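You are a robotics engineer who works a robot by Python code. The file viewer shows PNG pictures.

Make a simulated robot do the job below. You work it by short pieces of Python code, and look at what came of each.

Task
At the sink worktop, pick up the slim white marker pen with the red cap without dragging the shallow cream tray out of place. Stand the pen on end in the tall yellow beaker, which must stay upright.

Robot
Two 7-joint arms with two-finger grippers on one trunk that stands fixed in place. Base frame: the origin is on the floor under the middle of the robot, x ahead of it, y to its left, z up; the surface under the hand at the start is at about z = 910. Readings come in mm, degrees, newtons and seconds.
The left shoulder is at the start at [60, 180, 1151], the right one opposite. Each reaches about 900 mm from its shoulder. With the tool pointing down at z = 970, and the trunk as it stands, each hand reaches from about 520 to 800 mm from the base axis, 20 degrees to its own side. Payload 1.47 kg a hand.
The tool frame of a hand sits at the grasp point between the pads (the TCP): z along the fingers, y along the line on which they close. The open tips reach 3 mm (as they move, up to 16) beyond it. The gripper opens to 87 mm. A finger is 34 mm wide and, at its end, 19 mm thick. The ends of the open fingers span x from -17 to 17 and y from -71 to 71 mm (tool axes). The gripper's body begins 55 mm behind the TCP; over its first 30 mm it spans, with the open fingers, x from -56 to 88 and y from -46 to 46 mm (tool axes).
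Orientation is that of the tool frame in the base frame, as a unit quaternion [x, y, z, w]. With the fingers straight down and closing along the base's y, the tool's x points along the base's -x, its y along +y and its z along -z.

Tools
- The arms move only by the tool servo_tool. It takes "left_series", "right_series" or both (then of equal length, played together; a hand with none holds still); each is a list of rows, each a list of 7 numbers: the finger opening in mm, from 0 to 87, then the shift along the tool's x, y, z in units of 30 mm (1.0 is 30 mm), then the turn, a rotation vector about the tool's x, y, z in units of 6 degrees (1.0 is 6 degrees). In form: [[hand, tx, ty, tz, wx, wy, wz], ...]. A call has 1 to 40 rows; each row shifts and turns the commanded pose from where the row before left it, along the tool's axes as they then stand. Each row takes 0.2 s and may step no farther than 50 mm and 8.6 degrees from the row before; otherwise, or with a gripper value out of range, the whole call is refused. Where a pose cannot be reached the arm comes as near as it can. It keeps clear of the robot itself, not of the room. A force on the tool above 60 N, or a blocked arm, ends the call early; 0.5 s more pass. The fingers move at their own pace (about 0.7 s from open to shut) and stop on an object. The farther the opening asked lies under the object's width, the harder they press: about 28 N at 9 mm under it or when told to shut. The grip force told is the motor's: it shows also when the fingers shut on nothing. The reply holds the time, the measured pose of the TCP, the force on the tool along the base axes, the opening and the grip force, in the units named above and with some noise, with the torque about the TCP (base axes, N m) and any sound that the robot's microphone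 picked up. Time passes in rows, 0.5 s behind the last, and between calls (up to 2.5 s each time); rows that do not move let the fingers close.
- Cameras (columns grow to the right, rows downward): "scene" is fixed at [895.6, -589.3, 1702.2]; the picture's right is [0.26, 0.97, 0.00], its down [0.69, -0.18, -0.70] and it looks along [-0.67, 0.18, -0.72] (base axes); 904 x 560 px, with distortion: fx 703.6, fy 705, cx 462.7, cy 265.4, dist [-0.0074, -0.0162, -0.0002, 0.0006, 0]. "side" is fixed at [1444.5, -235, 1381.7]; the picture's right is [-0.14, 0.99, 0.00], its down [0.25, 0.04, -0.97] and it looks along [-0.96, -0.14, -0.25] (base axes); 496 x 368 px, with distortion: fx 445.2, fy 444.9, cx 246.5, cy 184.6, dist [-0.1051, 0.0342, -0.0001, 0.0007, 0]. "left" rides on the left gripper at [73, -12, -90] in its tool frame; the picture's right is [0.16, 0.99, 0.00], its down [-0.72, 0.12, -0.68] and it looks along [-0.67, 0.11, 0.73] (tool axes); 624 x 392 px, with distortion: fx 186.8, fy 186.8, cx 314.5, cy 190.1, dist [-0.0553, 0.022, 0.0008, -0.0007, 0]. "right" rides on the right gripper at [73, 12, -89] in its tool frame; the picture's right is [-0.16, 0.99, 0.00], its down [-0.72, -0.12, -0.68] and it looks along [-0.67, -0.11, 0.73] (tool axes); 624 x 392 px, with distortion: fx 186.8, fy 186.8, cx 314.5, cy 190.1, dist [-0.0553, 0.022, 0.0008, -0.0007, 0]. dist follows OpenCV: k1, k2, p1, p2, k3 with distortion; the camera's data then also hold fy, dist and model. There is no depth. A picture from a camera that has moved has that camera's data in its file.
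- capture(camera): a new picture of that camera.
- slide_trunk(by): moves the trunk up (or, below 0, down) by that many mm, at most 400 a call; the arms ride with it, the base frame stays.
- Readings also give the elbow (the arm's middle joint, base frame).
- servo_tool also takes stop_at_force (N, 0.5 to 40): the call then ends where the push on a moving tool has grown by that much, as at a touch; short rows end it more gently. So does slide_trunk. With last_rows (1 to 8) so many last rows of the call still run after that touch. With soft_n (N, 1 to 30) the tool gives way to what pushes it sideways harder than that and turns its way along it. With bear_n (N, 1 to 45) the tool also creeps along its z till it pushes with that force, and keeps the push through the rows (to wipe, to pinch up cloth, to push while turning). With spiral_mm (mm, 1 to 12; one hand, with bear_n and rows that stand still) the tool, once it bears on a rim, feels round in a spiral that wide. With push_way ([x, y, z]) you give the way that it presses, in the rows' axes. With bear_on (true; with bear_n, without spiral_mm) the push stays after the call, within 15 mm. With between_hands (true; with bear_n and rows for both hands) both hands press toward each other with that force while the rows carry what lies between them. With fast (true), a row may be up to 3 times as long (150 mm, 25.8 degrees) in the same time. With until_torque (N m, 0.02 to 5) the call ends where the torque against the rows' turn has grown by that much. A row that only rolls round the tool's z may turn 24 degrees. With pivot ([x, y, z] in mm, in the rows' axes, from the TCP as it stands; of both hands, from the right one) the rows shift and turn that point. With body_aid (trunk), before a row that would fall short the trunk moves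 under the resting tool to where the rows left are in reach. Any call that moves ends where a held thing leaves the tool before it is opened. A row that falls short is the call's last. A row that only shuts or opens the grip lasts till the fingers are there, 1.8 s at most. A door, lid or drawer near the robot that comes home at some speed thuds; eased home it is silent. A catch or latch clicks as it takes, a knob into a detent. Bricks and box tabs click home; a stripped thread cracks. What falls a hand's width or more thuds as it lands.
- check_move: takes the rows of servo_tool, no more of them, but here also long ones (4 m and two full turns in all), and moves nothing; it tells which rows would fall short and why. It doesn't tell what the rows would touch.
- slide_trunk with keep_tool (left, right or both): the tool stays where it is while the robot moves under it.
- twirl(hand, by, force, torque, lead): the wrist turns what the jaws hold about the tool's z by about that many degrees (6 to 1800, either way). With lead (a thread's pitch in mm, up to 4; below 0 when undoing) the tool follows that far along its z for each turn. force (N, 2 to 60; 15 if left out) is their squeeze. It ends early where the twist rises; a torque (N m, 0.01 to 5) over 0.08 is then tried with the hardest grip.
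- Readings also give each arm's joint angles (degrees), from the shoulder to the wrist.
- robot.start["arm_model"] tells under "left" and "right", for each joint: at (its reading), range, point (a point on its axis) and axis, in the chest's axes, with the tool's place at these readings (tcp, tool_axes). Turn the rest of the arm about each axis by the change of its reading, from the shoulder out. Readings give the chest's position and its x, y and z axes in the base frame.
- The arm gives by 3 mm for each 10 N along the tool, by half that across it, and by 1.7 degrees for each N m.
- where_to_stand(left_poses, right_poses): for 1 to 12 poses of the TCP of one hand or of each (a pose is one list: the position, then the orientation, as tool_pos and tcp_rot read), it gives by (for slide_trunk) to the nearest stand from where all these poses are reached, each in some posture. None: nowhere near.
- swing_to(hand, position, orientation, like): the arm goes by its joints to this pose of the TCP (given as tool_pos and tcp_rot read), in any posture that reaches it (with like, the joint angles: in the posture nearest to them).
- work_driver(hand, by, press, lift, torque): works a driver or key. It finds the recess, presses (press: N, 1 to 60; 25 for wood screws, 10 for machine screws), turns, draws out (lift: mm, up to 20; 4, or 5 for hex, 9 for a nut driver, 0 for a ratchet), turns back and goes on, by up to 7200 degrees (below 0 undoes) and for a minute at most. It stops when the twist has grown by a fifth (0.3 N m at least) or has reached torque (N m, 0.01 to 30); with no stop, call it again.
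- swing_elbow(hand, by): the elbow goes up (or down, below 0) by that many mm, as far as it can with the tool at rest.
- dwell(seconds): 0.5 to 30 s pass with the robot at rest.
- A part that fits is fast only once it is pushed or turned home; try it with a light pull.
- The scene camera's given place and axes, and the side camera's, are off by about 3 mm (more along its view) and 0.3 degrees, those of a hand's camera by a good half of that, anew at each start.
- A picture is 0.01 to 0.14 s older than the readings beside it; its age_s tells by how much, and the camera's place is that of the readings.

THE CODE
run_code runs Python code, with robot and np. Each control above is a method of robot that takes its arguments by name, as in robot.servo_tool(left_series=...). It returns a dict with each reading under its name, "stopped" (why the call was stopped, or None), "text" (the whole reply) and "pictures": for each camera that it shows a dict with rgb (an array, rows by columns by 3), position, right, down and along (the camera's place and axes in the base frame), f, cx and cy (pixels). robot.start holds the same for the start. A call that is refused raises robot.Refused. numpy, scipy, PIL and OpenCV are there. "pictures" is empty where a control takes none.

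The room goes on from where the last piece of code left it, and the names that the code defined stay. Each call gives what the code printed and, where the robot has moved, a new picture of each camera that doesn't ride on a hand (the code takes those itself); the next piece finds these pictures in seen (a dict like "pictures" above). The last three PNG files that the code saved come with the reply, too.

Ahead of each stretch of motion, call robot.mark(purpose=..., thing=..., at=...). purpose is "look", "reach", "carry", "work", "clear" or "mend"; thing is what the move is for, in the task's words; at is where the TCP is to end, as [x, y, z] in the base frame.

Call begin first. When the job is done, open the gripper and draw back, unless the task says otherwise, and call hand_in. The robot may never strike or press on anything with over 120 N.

Request:
begin()

```text
The code runs in /workdir/runs/start0.
clock: 0.0
left_tool_pos: [455.0, -91.3, 1230.2]
left_tcp_rot: [0.0, 1.0, -0.001, 0.0]
left_ft_force: [-0.5, 0.3, 0.2]
left_moment: [-0.03, -0.01, -0.03]
left_grip_width: 86.9
left_finger_force: 0.0
left_joint angles: [-39.1, 30.3, 3.1, 89.1, -16.9, 75.1, 48.4]
left_elbow: [225.7, 151.6, 1473.9]
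right_tool_pos: [424.4, -483.1, 1225.7]
right_tcp_rot: [0.0, 1.0, 0.001, -0.001]
right_ft_force: [-0.3, -1.0, -0.4]
right_moment: [0.0, -0.01, 0.01]
right_grip_width: 86.6
right_finger_force: 0.1
right_joint angles: [20.8, 6.0, -7.8, 91.0, -17.4, 73.9, -25.0]
right_elbow: [130.7, -332.7, 1476.1]
trunk travel left (down, up): [-150.0, 80.0]
chest position: [31.0, 0.8, 1150.9]
chest axes: [[1.0, 0.0, 0.0], [0.0, 1.0, 0.0], [0.0, 0.0, 1.0]]
at 0 s; pictures: scene, side
```

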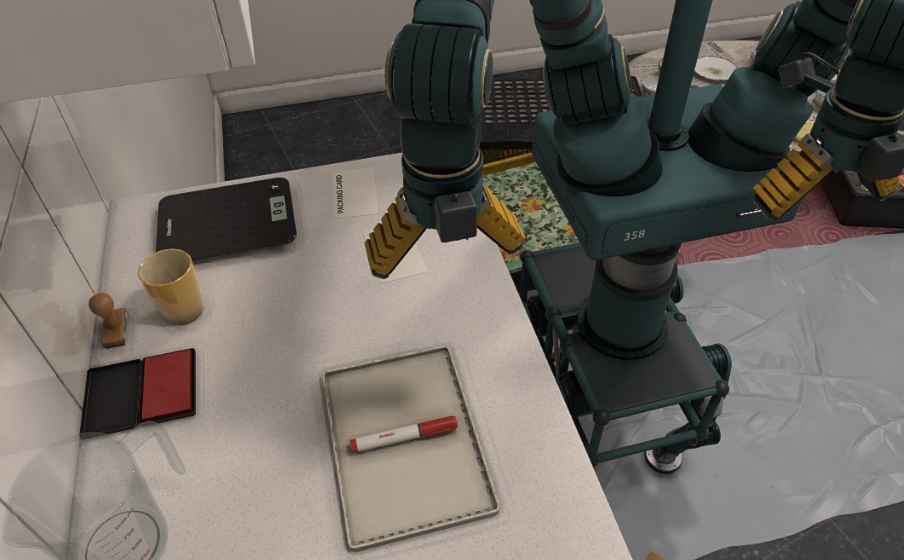

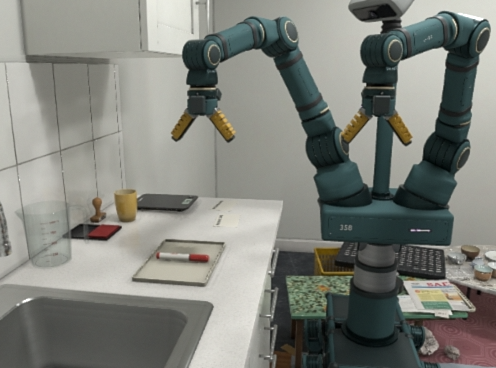

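```python
import numpy as np, cv2
from PIL import Image
print(robot.start.keys())
for k,v in robot.start['pictures'].items():
    print(k,{a:(b if a!='rgb' else b.shape) for a,b in v.items()})
print(robot.start['arm_model'])
P=robot.start['pictures']
def crop(pic,x0,y0,x1,y1,s,name):
    im=Image.fromarray(pic['rgb']).crop((x0,y0,x1,y1)).resize(((x1-x0)*s,(y1-y0)*s),Image.BICUBIC); im.save(name)
crop(P['scene'],300,330,520,560,5,'a.png')
crop(P['scene'],70,220,250,360,6,'b.png')
r=robot.capture(camera='right')
print(r.keys())
R0=r['pictures']['right']
crop(R0,0,0,624,392,2,'c.png')
print({a:b for a,b in R0.items() if a!='rgb'})
```

```text
dict_keys(['stopped', 'text', 'clock', 'left_tool_pos', 'left_tcp_rot', 'left_ft_force', 'left_moment', 'left_grip_width', 'left_finger_force', 'left_joint angles', 'left_elbow', 'right_tool_pos', 'right_tcp_rot', 'right_ft_force', 'right_moment', 'right_grip_width', 'right_finger_force', 'right_joint angles', 'right_elbow', 'trunk travel left (down, up)', 'chest position', 'chest axes', 'pictures', 'arm_model'])
scene {'position': array([ 895.6, -589.3, 1702.2]), 'right': array([0.2566, 0.9665, 0.    ]), 'down': array([ 0.6933, -0.184 , -0.6967]), 'along': array([-0.6734,  0.1788, -0.7173]), 'f': 703.6, 'cx': 462.7, 'cy': 265.4, 'fy': 705.0, 'dist': array([-0.0074, -0.0162, -0.0002,  0.0006,  0.    ]), 'model': 'radial', 'age_s': 0.033, 'rgb': (560, 904, 3)}
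right {'position': array([ 350.9, -471.4, 1315.9]), 'right': array([ 1.582e-01,  9.874e-01, -7.000e-04]), 'down': array([ 0.7236, -0.1154,  0.6806]), 'along': array([ 0.6719, -0.1082, -0.7327]), 'f': 186.8, 'cx': 314.5, 'cy': 190.1, 'fy': 186.8, 'dist': array([-0.0553,  0.022 ,  0.0008, -0.0007,  0.    ]), 'model': 'radial', 'age_s': 0.037, 'rgb': (392, 624, 3)}
left {'position': array([ 381.6, -103. , 1319.9]), 'right': array([-1.576e-01,  9.875e-01, -2.000e-04]), 'down': array([0.7228, 0.1155, 0.6813]), 'along': array([ 0.6729,  0.1072, -0.7319]), 'f': 186.8, 'cx': 314.5, 'cy': 190.1, 'fy': 186.8, 'dist': array([-0.0553,  0.022 ,  0.0008, -0.0007,  0.    ]), 'model': 'radial', 'age_s': 0.023, 'rgb': (392, 624, 3)}
side {'position': array([1444.5, -235. , 1381.7]), 'right': array([-0.1425,  0.9898,  0.    ]), 'down': array([ 0.2467,  0.0355, -0.9684]), 'along': array([-0.9586, -0.138 , -0.2492]), 'f': 445.2, 'cx': 246.5, 'cy': 184.6, 'fy': 444.9, 'dist': array([-1.051e-01,  3.420e-02, -1.000e-04,  7.000e-04,  0.000e+00]), 'model': 'radial', 'age_s': 0.029, 'rgb': (368, 496, 3)}
{'left': {'at': [-39.12, 30.26, 3.09, 89.1, -16.91, 75.07, 48.44], 'range': [[-129.0, 129.0], [-84.0, 118.0], [-147.0, 147.0], [2.0, 147.0], [-164.0, 164.0], [-115.0, 115.0], [-172.0, 172.0]], 'point': [[30.0, 122.9, -155.6], [30.0, 179.7, 0.0], [72.7, 179.4, 100.5], [196.1, 151.7, 324.9], [279.4, 74.3, 331.9], [425.9, -90.9, 273.1], [425.9, -91.0, 203.1]], 'axis': [[0.0, 0.3429, 0.9394], [0.631, 0.7288, -0.266], [-0.3909, 0.0025, -0.9204], [0.6662, 0.6908, -0.2811], [-0.6412, 0.723, 0.2572], [0.7482, 0.6635, 0.0], [-0.0003, 0.0004, 1.0]], 'slides': [False, False, False, False, False, False, False], 'tcp': [425.9, -91.0, 80.7], 'tool_axes': [[-1.0, -0.0002, -0.0003], [-0.0002, 1.0, -0.0004], [0.0003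, -0.0004, -1.0]]}, 'right': {'at': [20.85, 6.02, -7.81, 91.0, -17.39, 73.89, -25.02], 'range': [[-129.0, 129.0], [-84.0, 118.0], [-147.0, 147.0], [2.0, 147.0], [-164.0, 164.0], [-115.0, 115.0], [-172.0, 172.0]], 'point': [[30.0, -122.9, -155.6], [30.0, -179.7, 0.0], [40.7, -220.8, 100.6], [98.4, -332.1, 325.6], [196.2, -390.2, 330.2], [395.1, -483.0, 266.8], [395.2, -483.0, 196.8]], 'axis': [[0.0, 0.3429, -0.9394], [0.3559, 0.8779, 0.3205], [0.098, -0.3761, 0.9214], [0.4789, 0.8294, 0.2876], [0.8705, -0.4065, -0.2774], [0.4232, 0.906, 0.0005], [0.0003, 0.0004, -1.0]], 'slides': [False, False, False, False, False, False, False], 'tcp': [395.2, -483.0, 74.4], 'tool_axes': [[-1.0, 0.0003, -0.0003], [0.0003, 1.0, 0.0004], [0.0003, 0.0004, -1.0]]}}
dict_keys(['stopped', 'text', 'taken', 'pictures'])
{'position': array([ 350.9, -471.4, 1315.9]), 'right': array([ 1.582e-01,  9.874e-01, -7.000e-04]), 'down': array([ 0.7236, -0.1154,  0.6806]), 'along': array([ 0.6719, -0.1082, -0.7327]), 'f': 186.8, 'cx': 314.5, 'cy': 190.1, 'fy': 186.8, 'dist': array([-0.0553,  0.022 ,  0.0008, -0.0007,  0.    ]), 'model': 'radial', 'age_s': 0.037}
at 0 s; pictures: a.png, b.png, c.png
```

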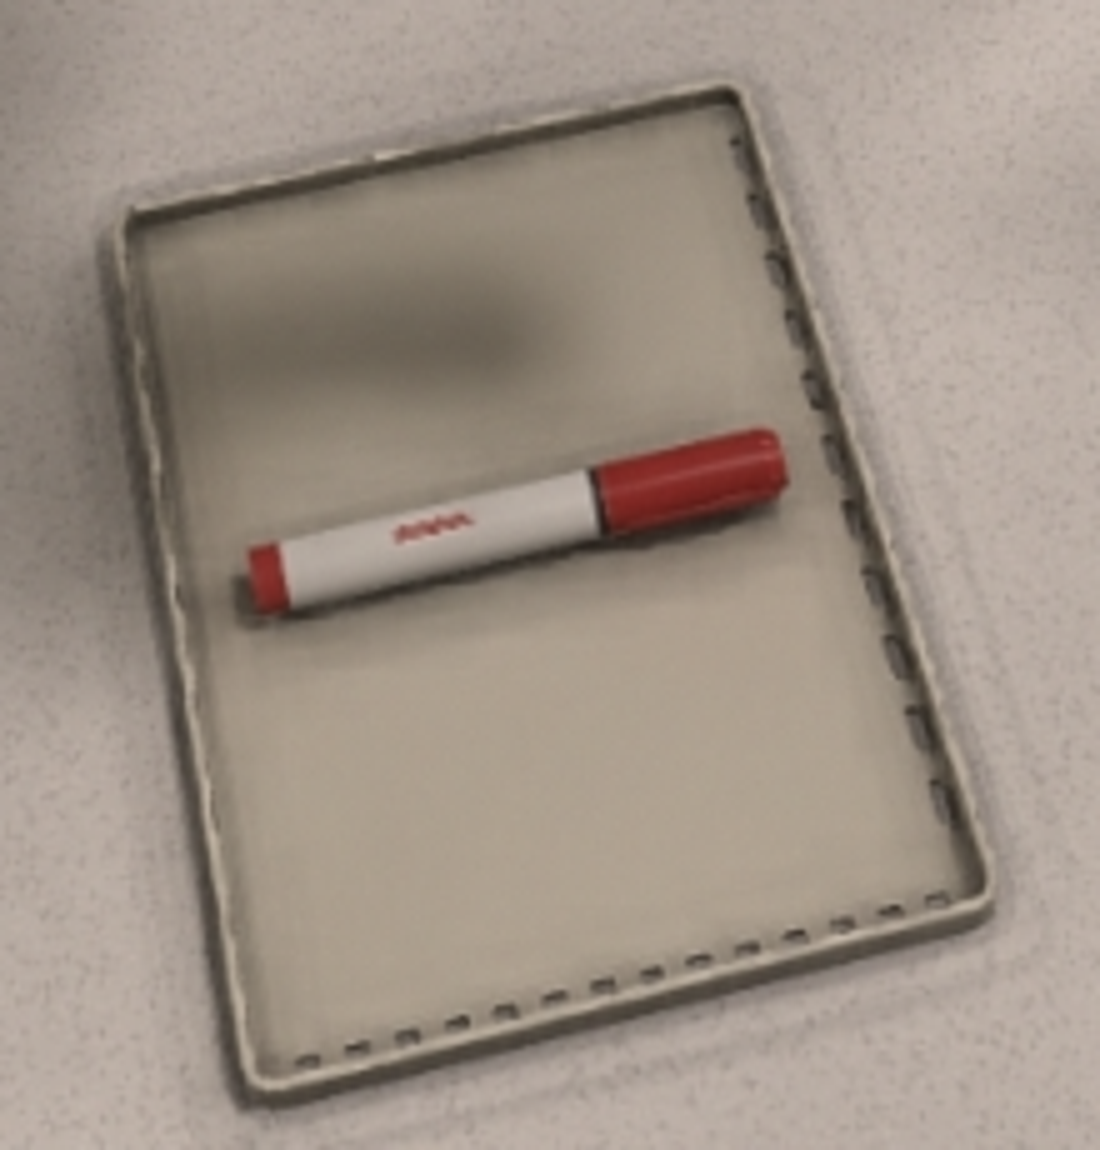

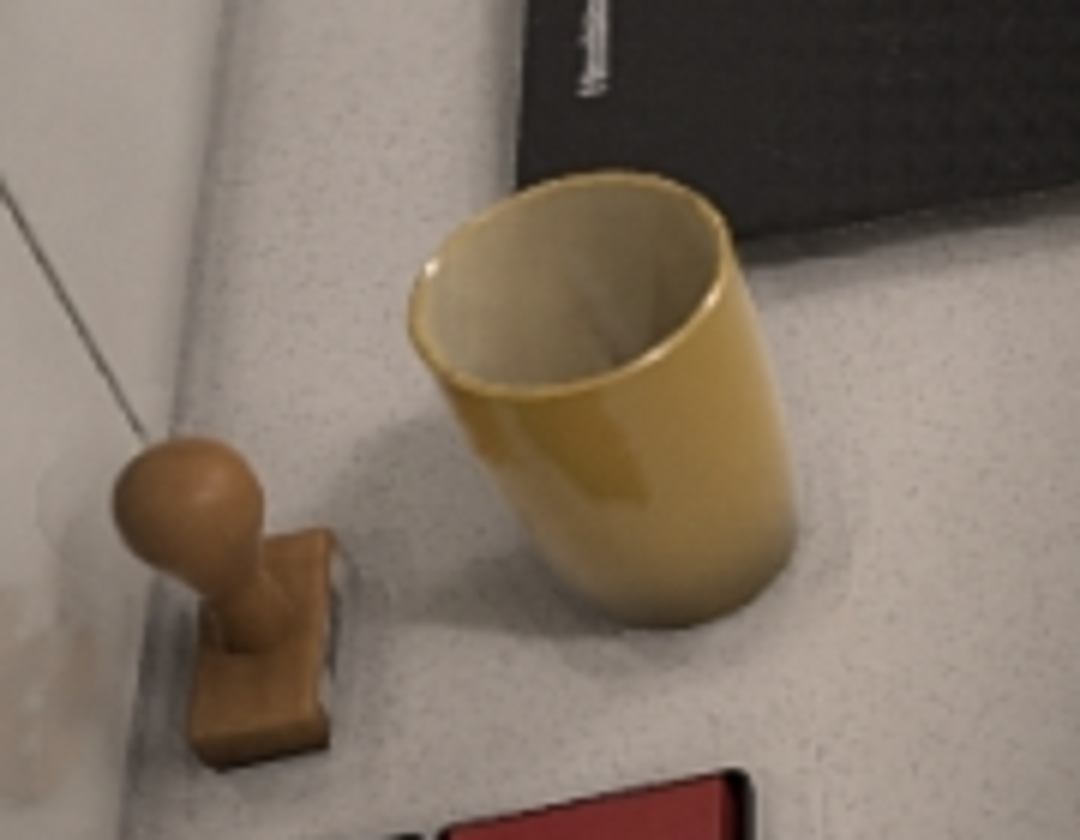

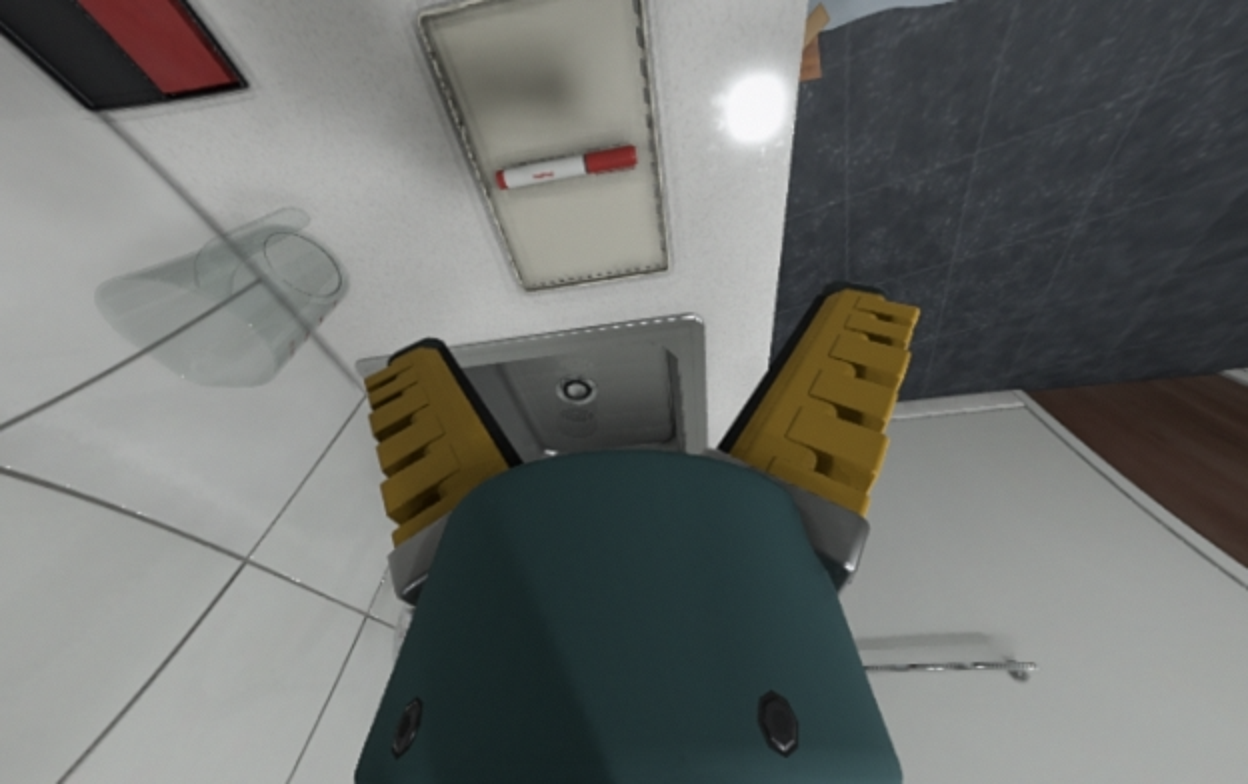

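```python
crop(P['side'],70,170,250,300,7,'a.png')
crop(R0,200,40,360,160,8,'b.png')
L0=robot.capture(camera='left')['pictures']['left']
crop(L0,0,0,624,392,2,'c.png')
```

```text
at 0 s; pictures: a.png, b.png, c.png
```

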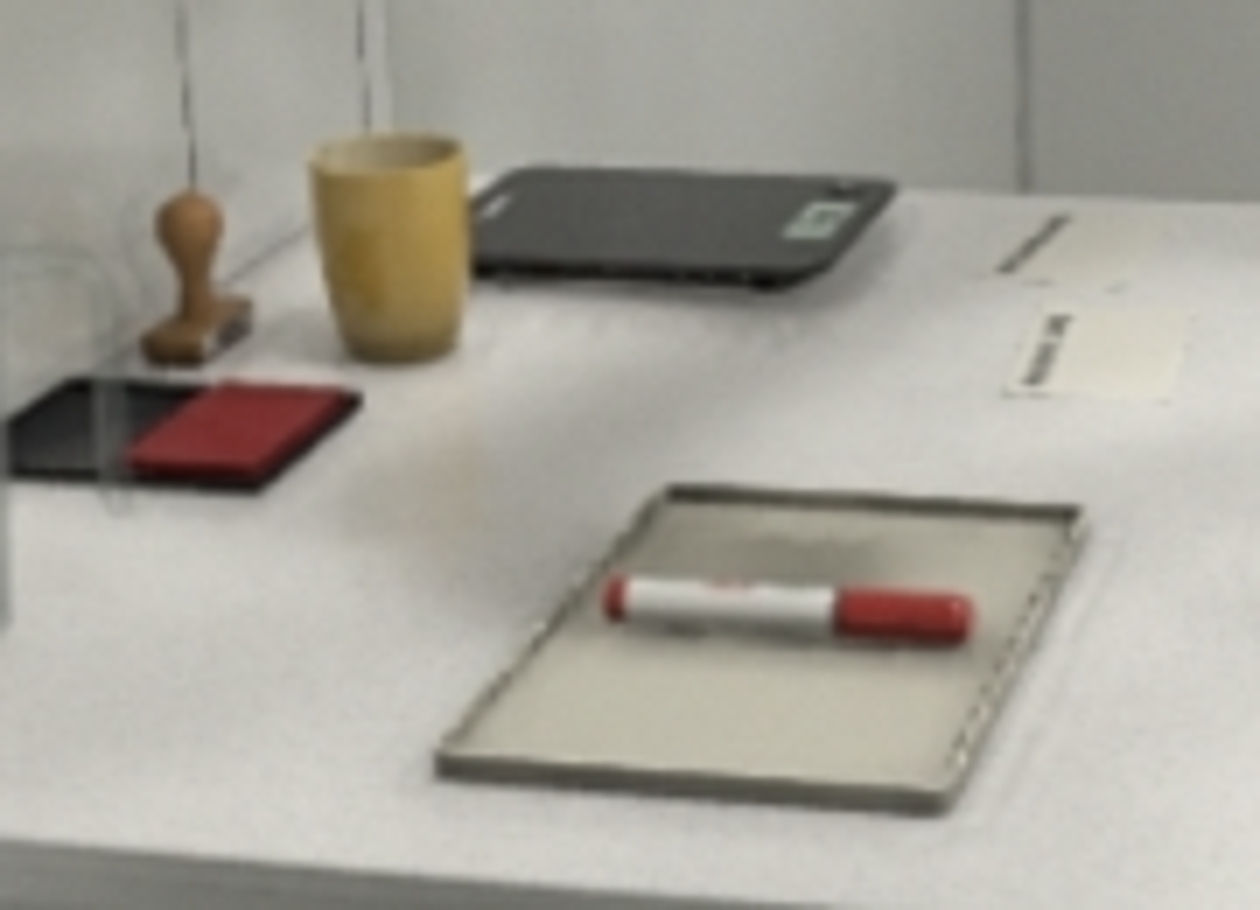

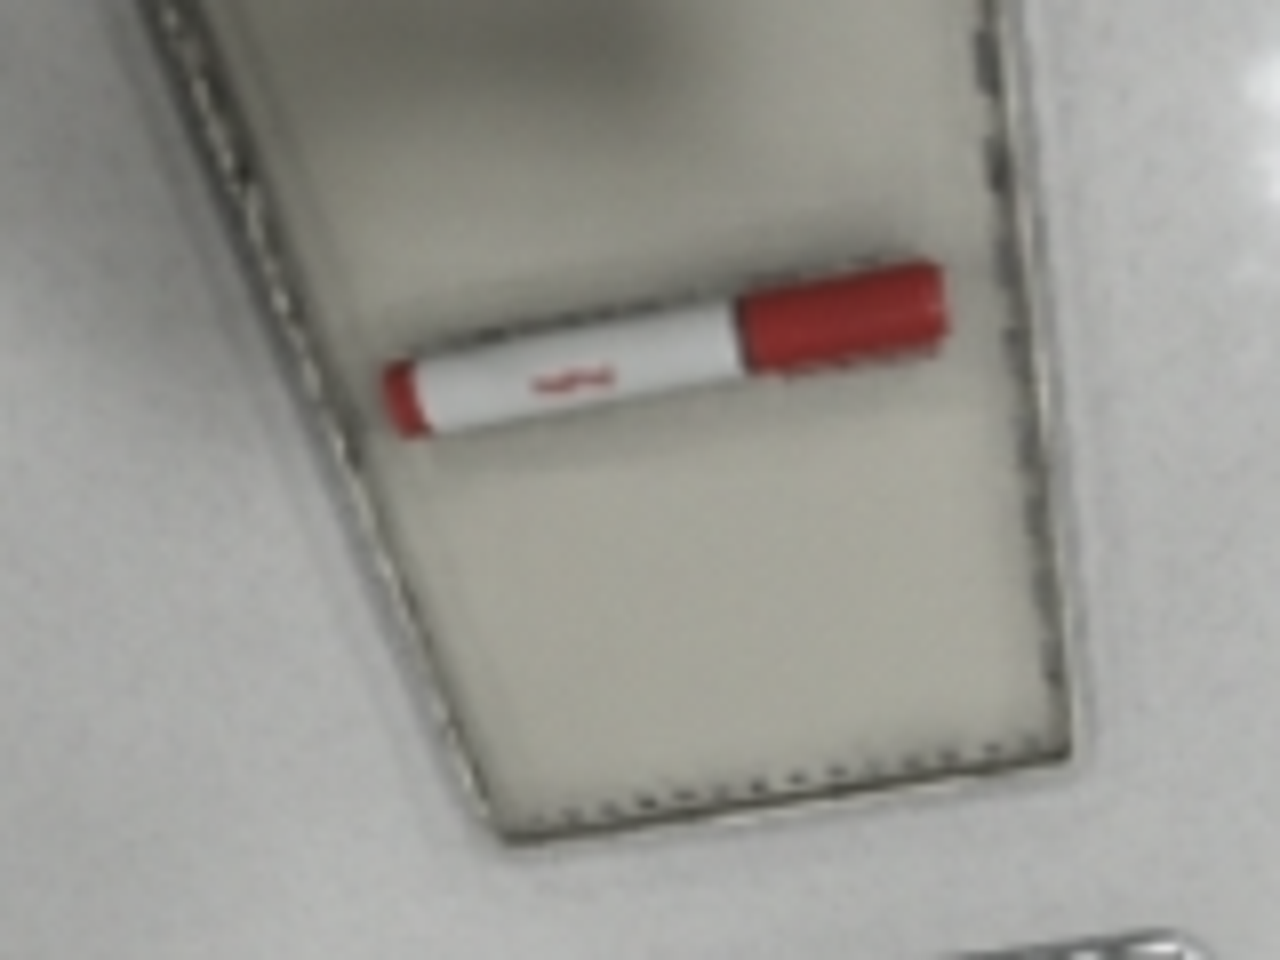

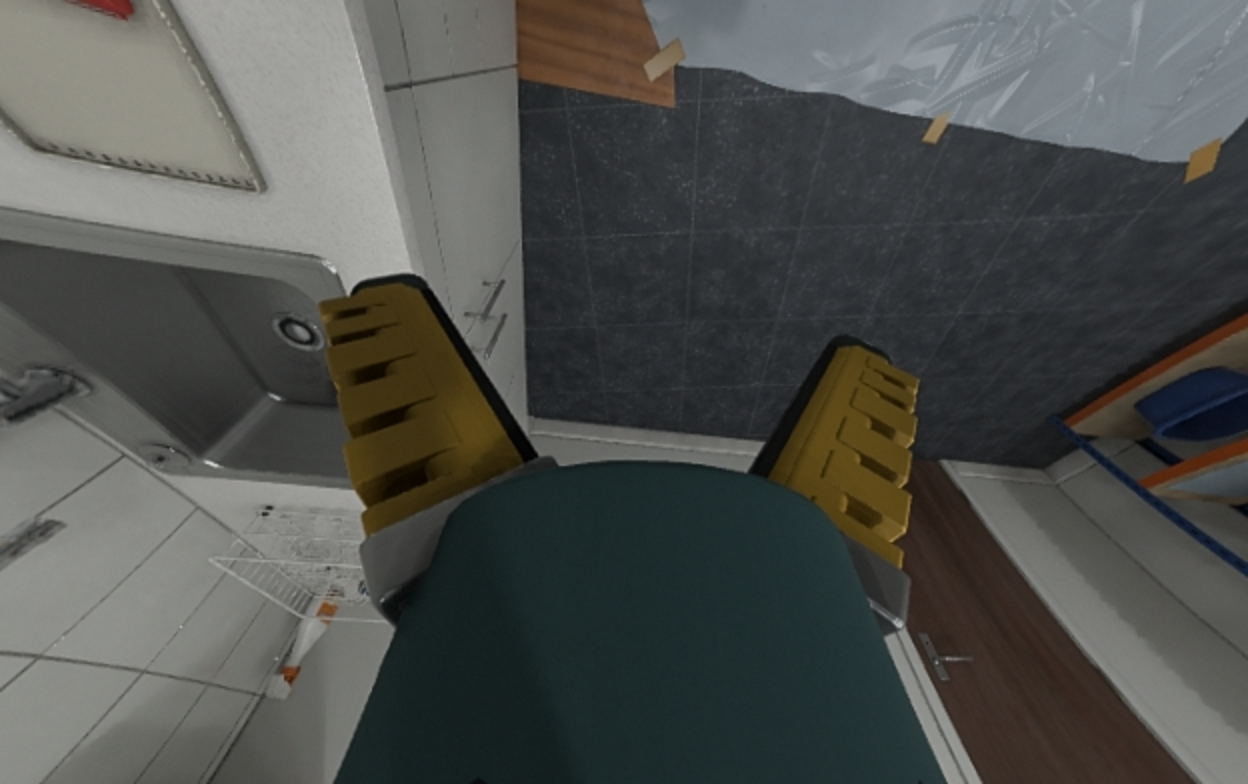

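```python
def K(p): return np.array([[p['f'],0,p['cx']],[0,p.get('fy',p['f']),p['cy']],[0,0,1.]])
def Rm(p): return np.array([p['right'],p['down'],p['along']],float)
def ray(p,u,v):
    x=cv2.undistortPointsIter(np.array([[[u,v]]],float),K(p),np.array(p['dist'],float),None,None,(3,100,1e-9))[0,0]
    d=Rm(p).T@np.array([x[0],x[1],1]); return np.array(p['position'],float),d/np.linalg.norm(d)
def proj(p,X):
    X=np.atleast_2d(np.array(X,float)); Xc=(X-p['position'])@Rm(p).T
    return cv2.projectPoints(Xc,np.zeros(3),np.zeros(3),K(p),np.array(p['dist'],float))[0][:,0]
def onz(p,u,v,z):
    o,d=ray(p,u,v); return o+d*(z-o[2])/d[2]
def tri(obs):
    A=np.zeros((3,3));b=np.zeros(3);rs=[ray(*o) for o in obs]
    for o,d in rs:
        M=np.eye(3)-np.outer(d,d);A+=M;b+=M@o
    X=np.linalg.solve(A,b)
    return X.round(1),[round(float(np.linalg.norm(np.cross(X-o,d))),1) for o,d in rs]
np.set_printoptions(suppress=True,precision=2)
S=P['scene'];D=P['side']
def c(p,x0,y0,s): return lambda u,v:(p,x0+(u+.5)/s-.5,y0+(v+.5)/s-.5)
sa=c(S,300,330,5);sb=c(S,70,220,6);da=c(D,70,170,7);rb=c(R0,200,40,8)
print('tail',tri([sa(253,580),da(606,598),rb(390,400)]))
print('cap end',tri([sa(784,462),da(972,618),rb(946,302)]))
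print('ring',tri([sa(596,502),da(836,611),rb(740,335)]))
print('tray c far-left',tri([sa(127,208),da(666,487)]))
print('tray c far-right',tri([sa(738,86),da(1084,508)]))
print('tray c near-left',tri([sa(254,1088),da(438,754),rb(503,845)]))
print('tray c near-right',tri([sa(990,897),da(950,795),rb(1075,760)]))
print('beaker rim',tri([sb(570,283),da(388,152)]))
for z in (910,): 
    print('base',onz(*sb(690,550),z),onz(*da(403,350),z))
    for uv in [(110,200),(95,340),(400,153),(630,558)]: print(uv,onz(S,*uv,z))
for z in (1000,1005,1010):
    pts=np.array([onz(*sb(*uv),z) for uv in [(410,315),(450,385),(540,398),(650,360),(715,300),(728,240),(690,190),(620,171),(520,191),(445,245)]])
    A=np.c_[2*pts[:,:2],np.ones(len(pts))];s=np.linalg.lstsq(A,(pts[:,:2]**2).sum(1),rcond=None)[0]
    print(z,s[:2],np.sqrt(s[2]+s[0]**2+s[1]**2))
crop(S,0,0,330,200,4,'a.png');crop(D,0,0,260,200,5,'b.png')
```

```text
tail (array([ 428.8, -613.3,  922.3]), [4.0, 3.4, 1.1])
cap end (array([ 429.7, -476.7,  923.4]), [2.7, 1.6, 1.4])
ring (array([ 429.1, -526.1,  923. ]), [3.6, 3.0, 1.1])
tray c far-left (array([ 308.1, -629.4,  919.2]), [4.3, 4.3])
tray c far-right (array([ 310.4, -458. ,  920.8]), [2.4, 2.4])
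tray c near-left (array([ 552.3, -630.4,  917. ]), [2.1, 2.3, 0.4])
tray c near-right (array([ 551.8, -457.4,  916.5]), [2.0, 1.0, 1.4])
beaker rim (array([ 141.6, -815.7, 1007. ]), [2.3, 2.3])
base [ 137.54 -813.79  910.  ] [ 141.47 -817.98  910.  ]
(110, 200) [-157.13 -941.98  910.  ]
(95, 340) [ 160.43 -937.78  910.  ]
(400, 153) [-158.82 -429.9   910.  ]
(630, 558) [ 640.92 -327.79  910.  ]
1000 [ 132.16 -816.16] 36.10157386235129
1005 [ 137.59 -814.55] 35.844513381990005
1010 [ 143.03 -812.93] 35.58745290161473
at 0 s; pictures: a.png, b.png
```

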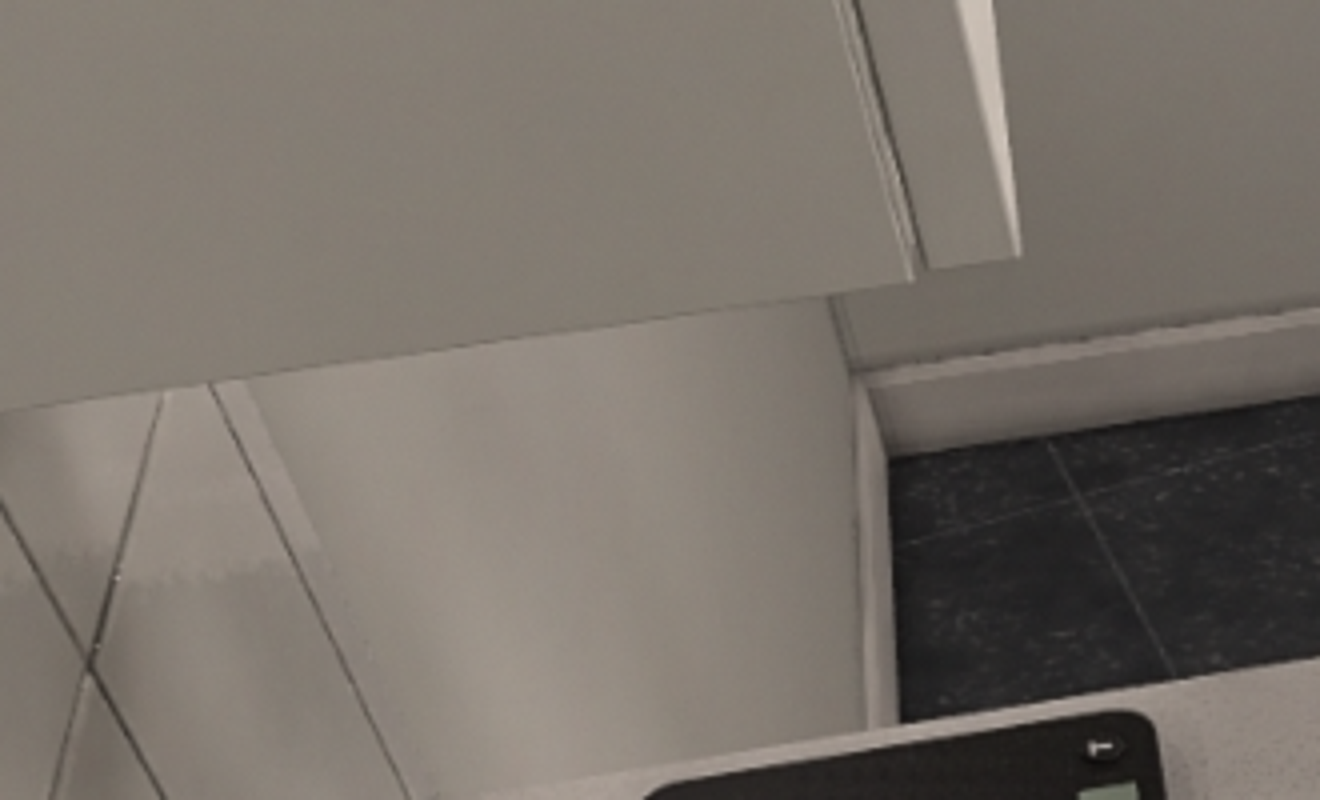

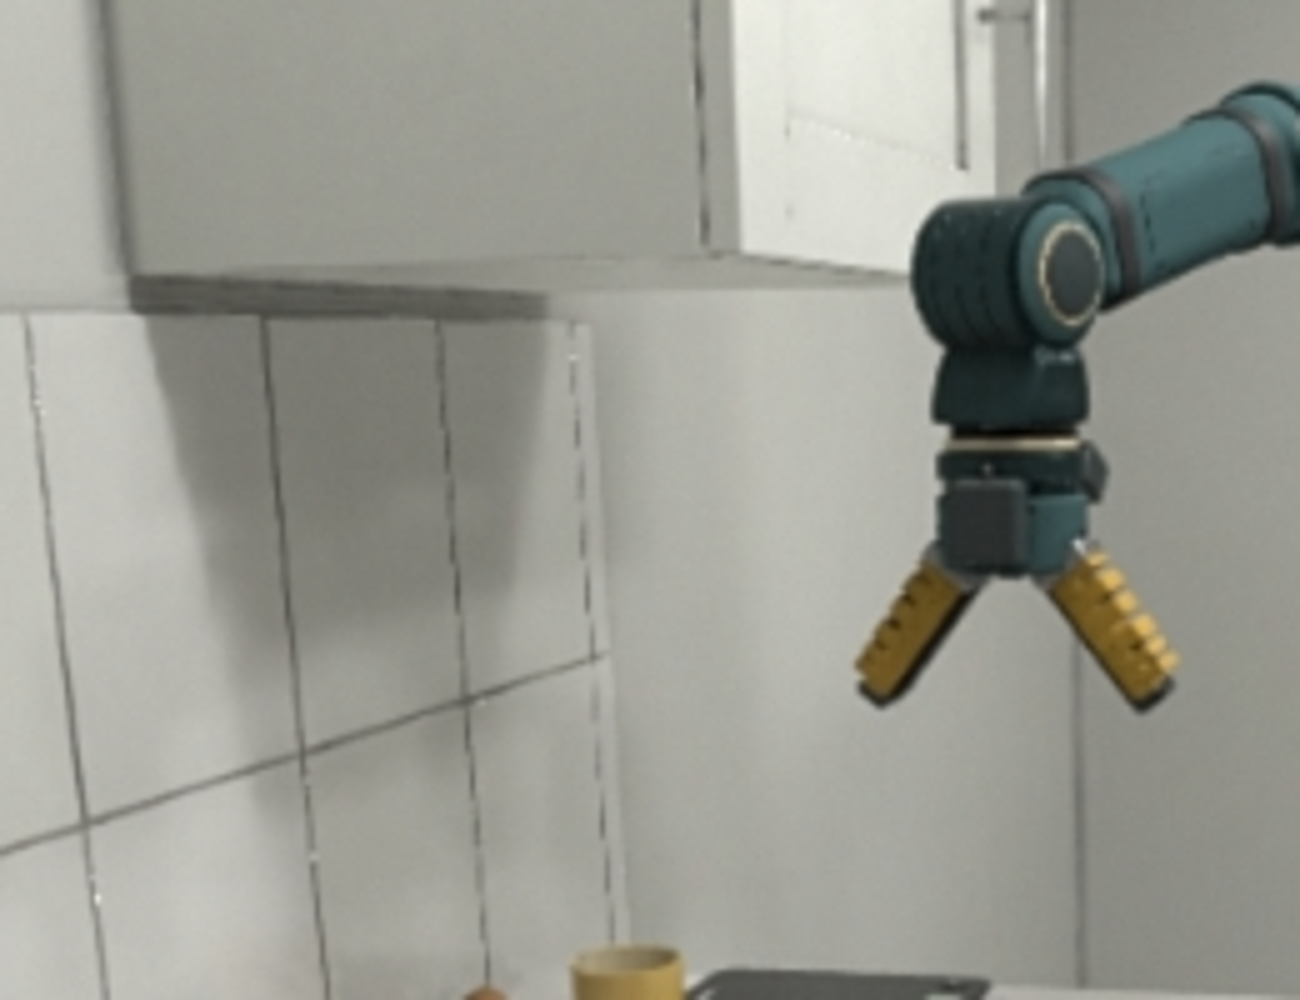

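```python
from scipy.spatial.transform import Rotation as Ro, Slerp
print('cupboard corner',tri([(S,1020/4,256/4),(D,742/5,252/5)]))
print('stamp knob',tri([sb(188,500),da(189,220)]))
print('jug base',onz(D,50,259,910),onz(R0,151,132,910))
print('jug top',tri([(D,44,207),(S,45,497)]))
print('ink pad',onz(S,195,349,920),onz(S,196,414,920))
def pose(r,h='right'): return np.array(r[h+'_tool_pos'],float),Ro.from_quat(r[h+'_tcp_rot'])
def rows_from(p0,R0_,poses,grips):
    rows=[];p,R=p0,R0_
    for (q,Q),g in zip(poses,grips):
        t=R.inv().apply(q-p)/30; w=np.degrees((R.inv()*Q).as_rotvec())/6
        rows.append([float(g)]+[float(x) for x in t]+[float(x) for x in w]); p,R=q,Q
    return rows
def ease(s,a=0.25):
    s=np.clip(s,0,1);v=1/(1-a)
    return np.where(s<a,v*s*s/(2*a),np.where(s>1-a,1-v*(1-s)**2/(2*a),v*(s-a/2)))
def bez(P_,s):
    P_=[np.array(p,float) for p in P_]
    while len(P_)>1: P_=[a+(b-a)*s for a,b in zip(P_[:-1],P_[1:])]
    return P_[0]
def path(ctrl,Ra,Rb,n,r0=0,r1=1):
    sl=Slerp([0,1],Ro.concatenate([Ra,Rb]));out=[]
    for i in range(1,n+1):
        s=i/n; out.append((bez(ctrl,float(ease(s))),sl(float(ease((s-r0)/(r1-r0),0.2)))))
    return out
def lim(rows):
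    a=np.array(rows);return np.linalg.norm(a[:,1:4],axis=1).max()*30,np.linalg.norm(a[:,4:],axis=1).max()*6
Rg=Ro.from_matrix(np.array([[0,-1,0],[-1,0,0],[0,0,-1.]]).T)
Rf=Ro.from_euler('x',-90,degrees=True)*Rg
print(Rg.as_quat(),Rf.as_matrix())
p0,Q0=pose(robot.start)
pre=np.array([429,-594,990.]);g=np.array([429,-594,931.])
A=path([p0,[427,-560,1130],[429,-594,1060],pre],Q0,Rg,14)
print(lim(rows_from(p0,Q0,A,[45]*14)))
print(robot.check_move(right_series=rows_from(p0,Q0,A,[45]*14))['text'])
over=np.array([140,-807,1160.]);low=np.array([140,-807,1035.])
B=path([g,g+[0,0,170],[280,-720,1180],over],Rg,Rf,18,0.15,1)
allp=A+[(g,Rg)]+B+[(low,Rf)]
print(robot.check_move(right_series=rows_from(p0,Q0,allp,[45]*len(allp))))
```

```text
cupboard corner (array([ 401.7, -618.9, 1431.5]), [1.4, 1.4])
stamp knob (array([ 155.8, -910.1,  974.3]), [3.0, 3.0])
jug base [ 476.27 -893.51  910.  ] [ 477.26 -882.24  910.  ]
jug top (array([ 482.8, -897.3, 1053.7]), [8.2, 8.2])
ink pad [ 222.17 -796.22  920.  ] [ 330.66 -795.11  920.  ]
[ 0.71 -0.71  0.    0.  ] [[ 0. -1.  0.]
 [-0.  0. -1.]
 [ 1.  0. -0.]]
(np.float64(29.732078112035722), np.float64(8.035724517083029))
every row is in reach
{'stopped': None, 'text': 'every row is in reach', 'every row is in reach': '', 'pictures': {}}
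at 0 s; pictures: scene, side
```

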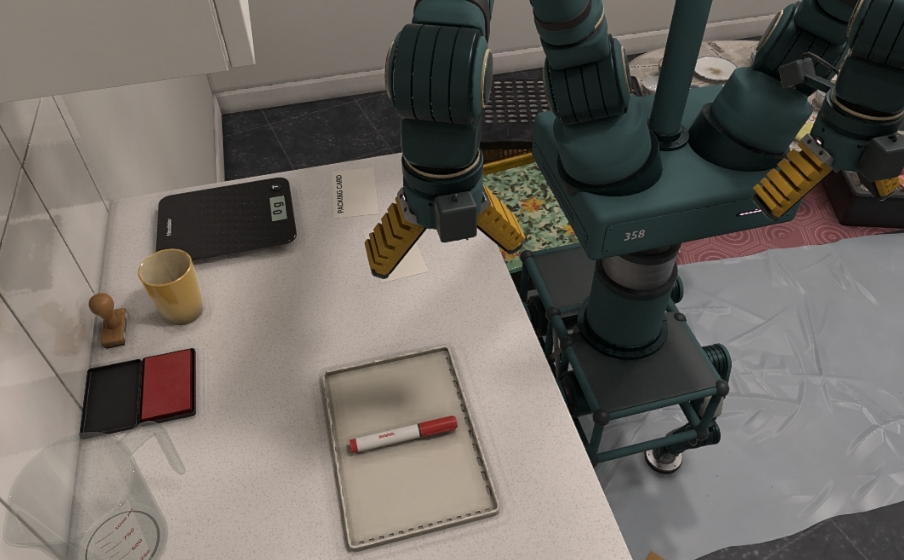

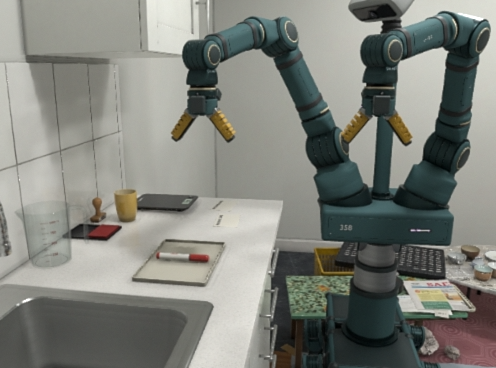

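```python
pre=np.array([429,-594,980.])
A=path([p0,[427,-530,1130],[429,-594,1060],pre],Q0,Rg,14)
rows=rows_from(p0,Q0,A,[80,72,64,56,50]+[46]*9)
print(lim(rows))
robot.mark(purpose='reach',thing='slim white marker pen with the red cap',at=pre.tolist())
r=robot.servo_tool(right_series=rows)
print(r['text'])
R1=robot.capture(camera='right')['pictures']['right']
crop(R1,0,0,624,392,2,'c.png')
```

```text
(np.float64(28.146226576538197), np.float64(8.035724517083029))
clock: 3.3
left_tool_pos: [454.9, -91.2, 1230.3]
left_tcp_rot: [0.0, 1.0, -0.001, 0.0]
left_ft_force: [-0.8, -0.4, -0.3]
left_moment: [0.02, 0.01, -0.01]
left_grip_width: 86.9
left_finger_force: 0.0
left_joint angles: [-39.1, 30.3, 3.1, 89.1, -16.9, 75.1, 48.4]
left_elbow: [225.7, 151.6, 1473.9]
right_tool_pos: [431.3, -594.8, 979.2]
right_tcp_rot: [-0.706, 0.708, 0.002, 0.001]
right_ft_force: [0.7, 0.1, 1.0]
right_moment: [0.0, 0.02, -0.02]
right_grip_width: 47.2
right_finger_force: 3.9
right_joint angles: [46.1, 31.1, 0.2, 87.8, -18.8, 48.0, -124.7]
right_elbow: [213.9, -430.2, 1375.2]
right joints allow a turn about the tool's z of: [350.0, -60.0]
trunk travel left (down, up): [-150.0, 80.0]
chest position: [30.9, 0.9, 1150.9]
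chest axes: [[1.0, 0.0, 0.0001], [0.0, 1.0, -0.0001], [-0.0001, 0.0001, 1.0]]
at 3 s; pictures: scene, side, c.png
```

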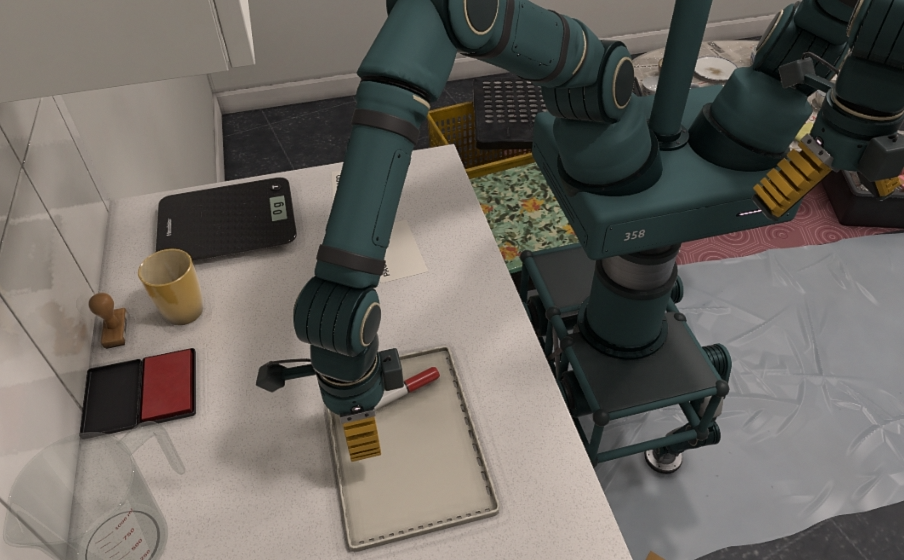

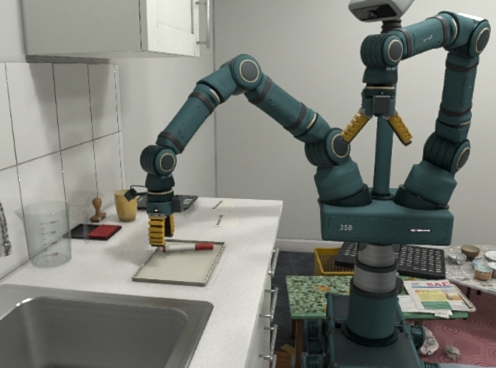

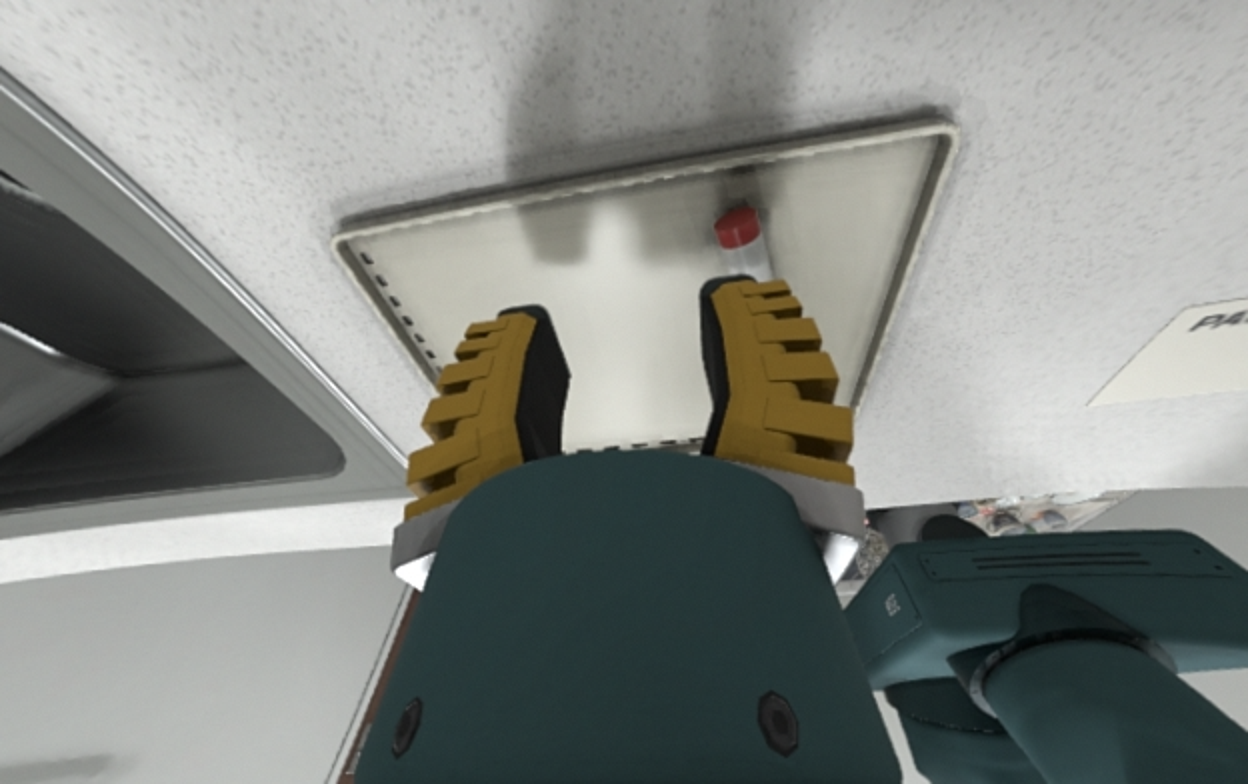

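```python
S1=seen['scene'];D1=seen['side']
S2=robot.capture(camera='scene')['pictures']['scene'];D2=robot.capture(camera='side')['pictures']['side'];R2=robot.capture(camera='right')['pictures']['right']
def two(p,q,x0,y0,x1,y1,s,name):
    ims=[np.array(Image.fromarray(k['rgb']).crop((x0,y0,x1,y1)).resize(((x1-x0)*s,(y1-y0)*s),Image.BICUBIC)) for k in (p,q)]
    Image.fromarray(np.vstack(ims)).save(name)
two(S1,S2,330,340,470,420,8,'a.png')
two(D1,D2,130,225,240,275,10,'b.png')
two(R1,R2,320,80,440,150,9,'c.png')
print(R1['position'],R2['position'])
```

```text
[ 418.  -668.  1070.9] [ 418.  -668.  1070.9]
at 3 s; pictures: a.png, b.png, c.png
```

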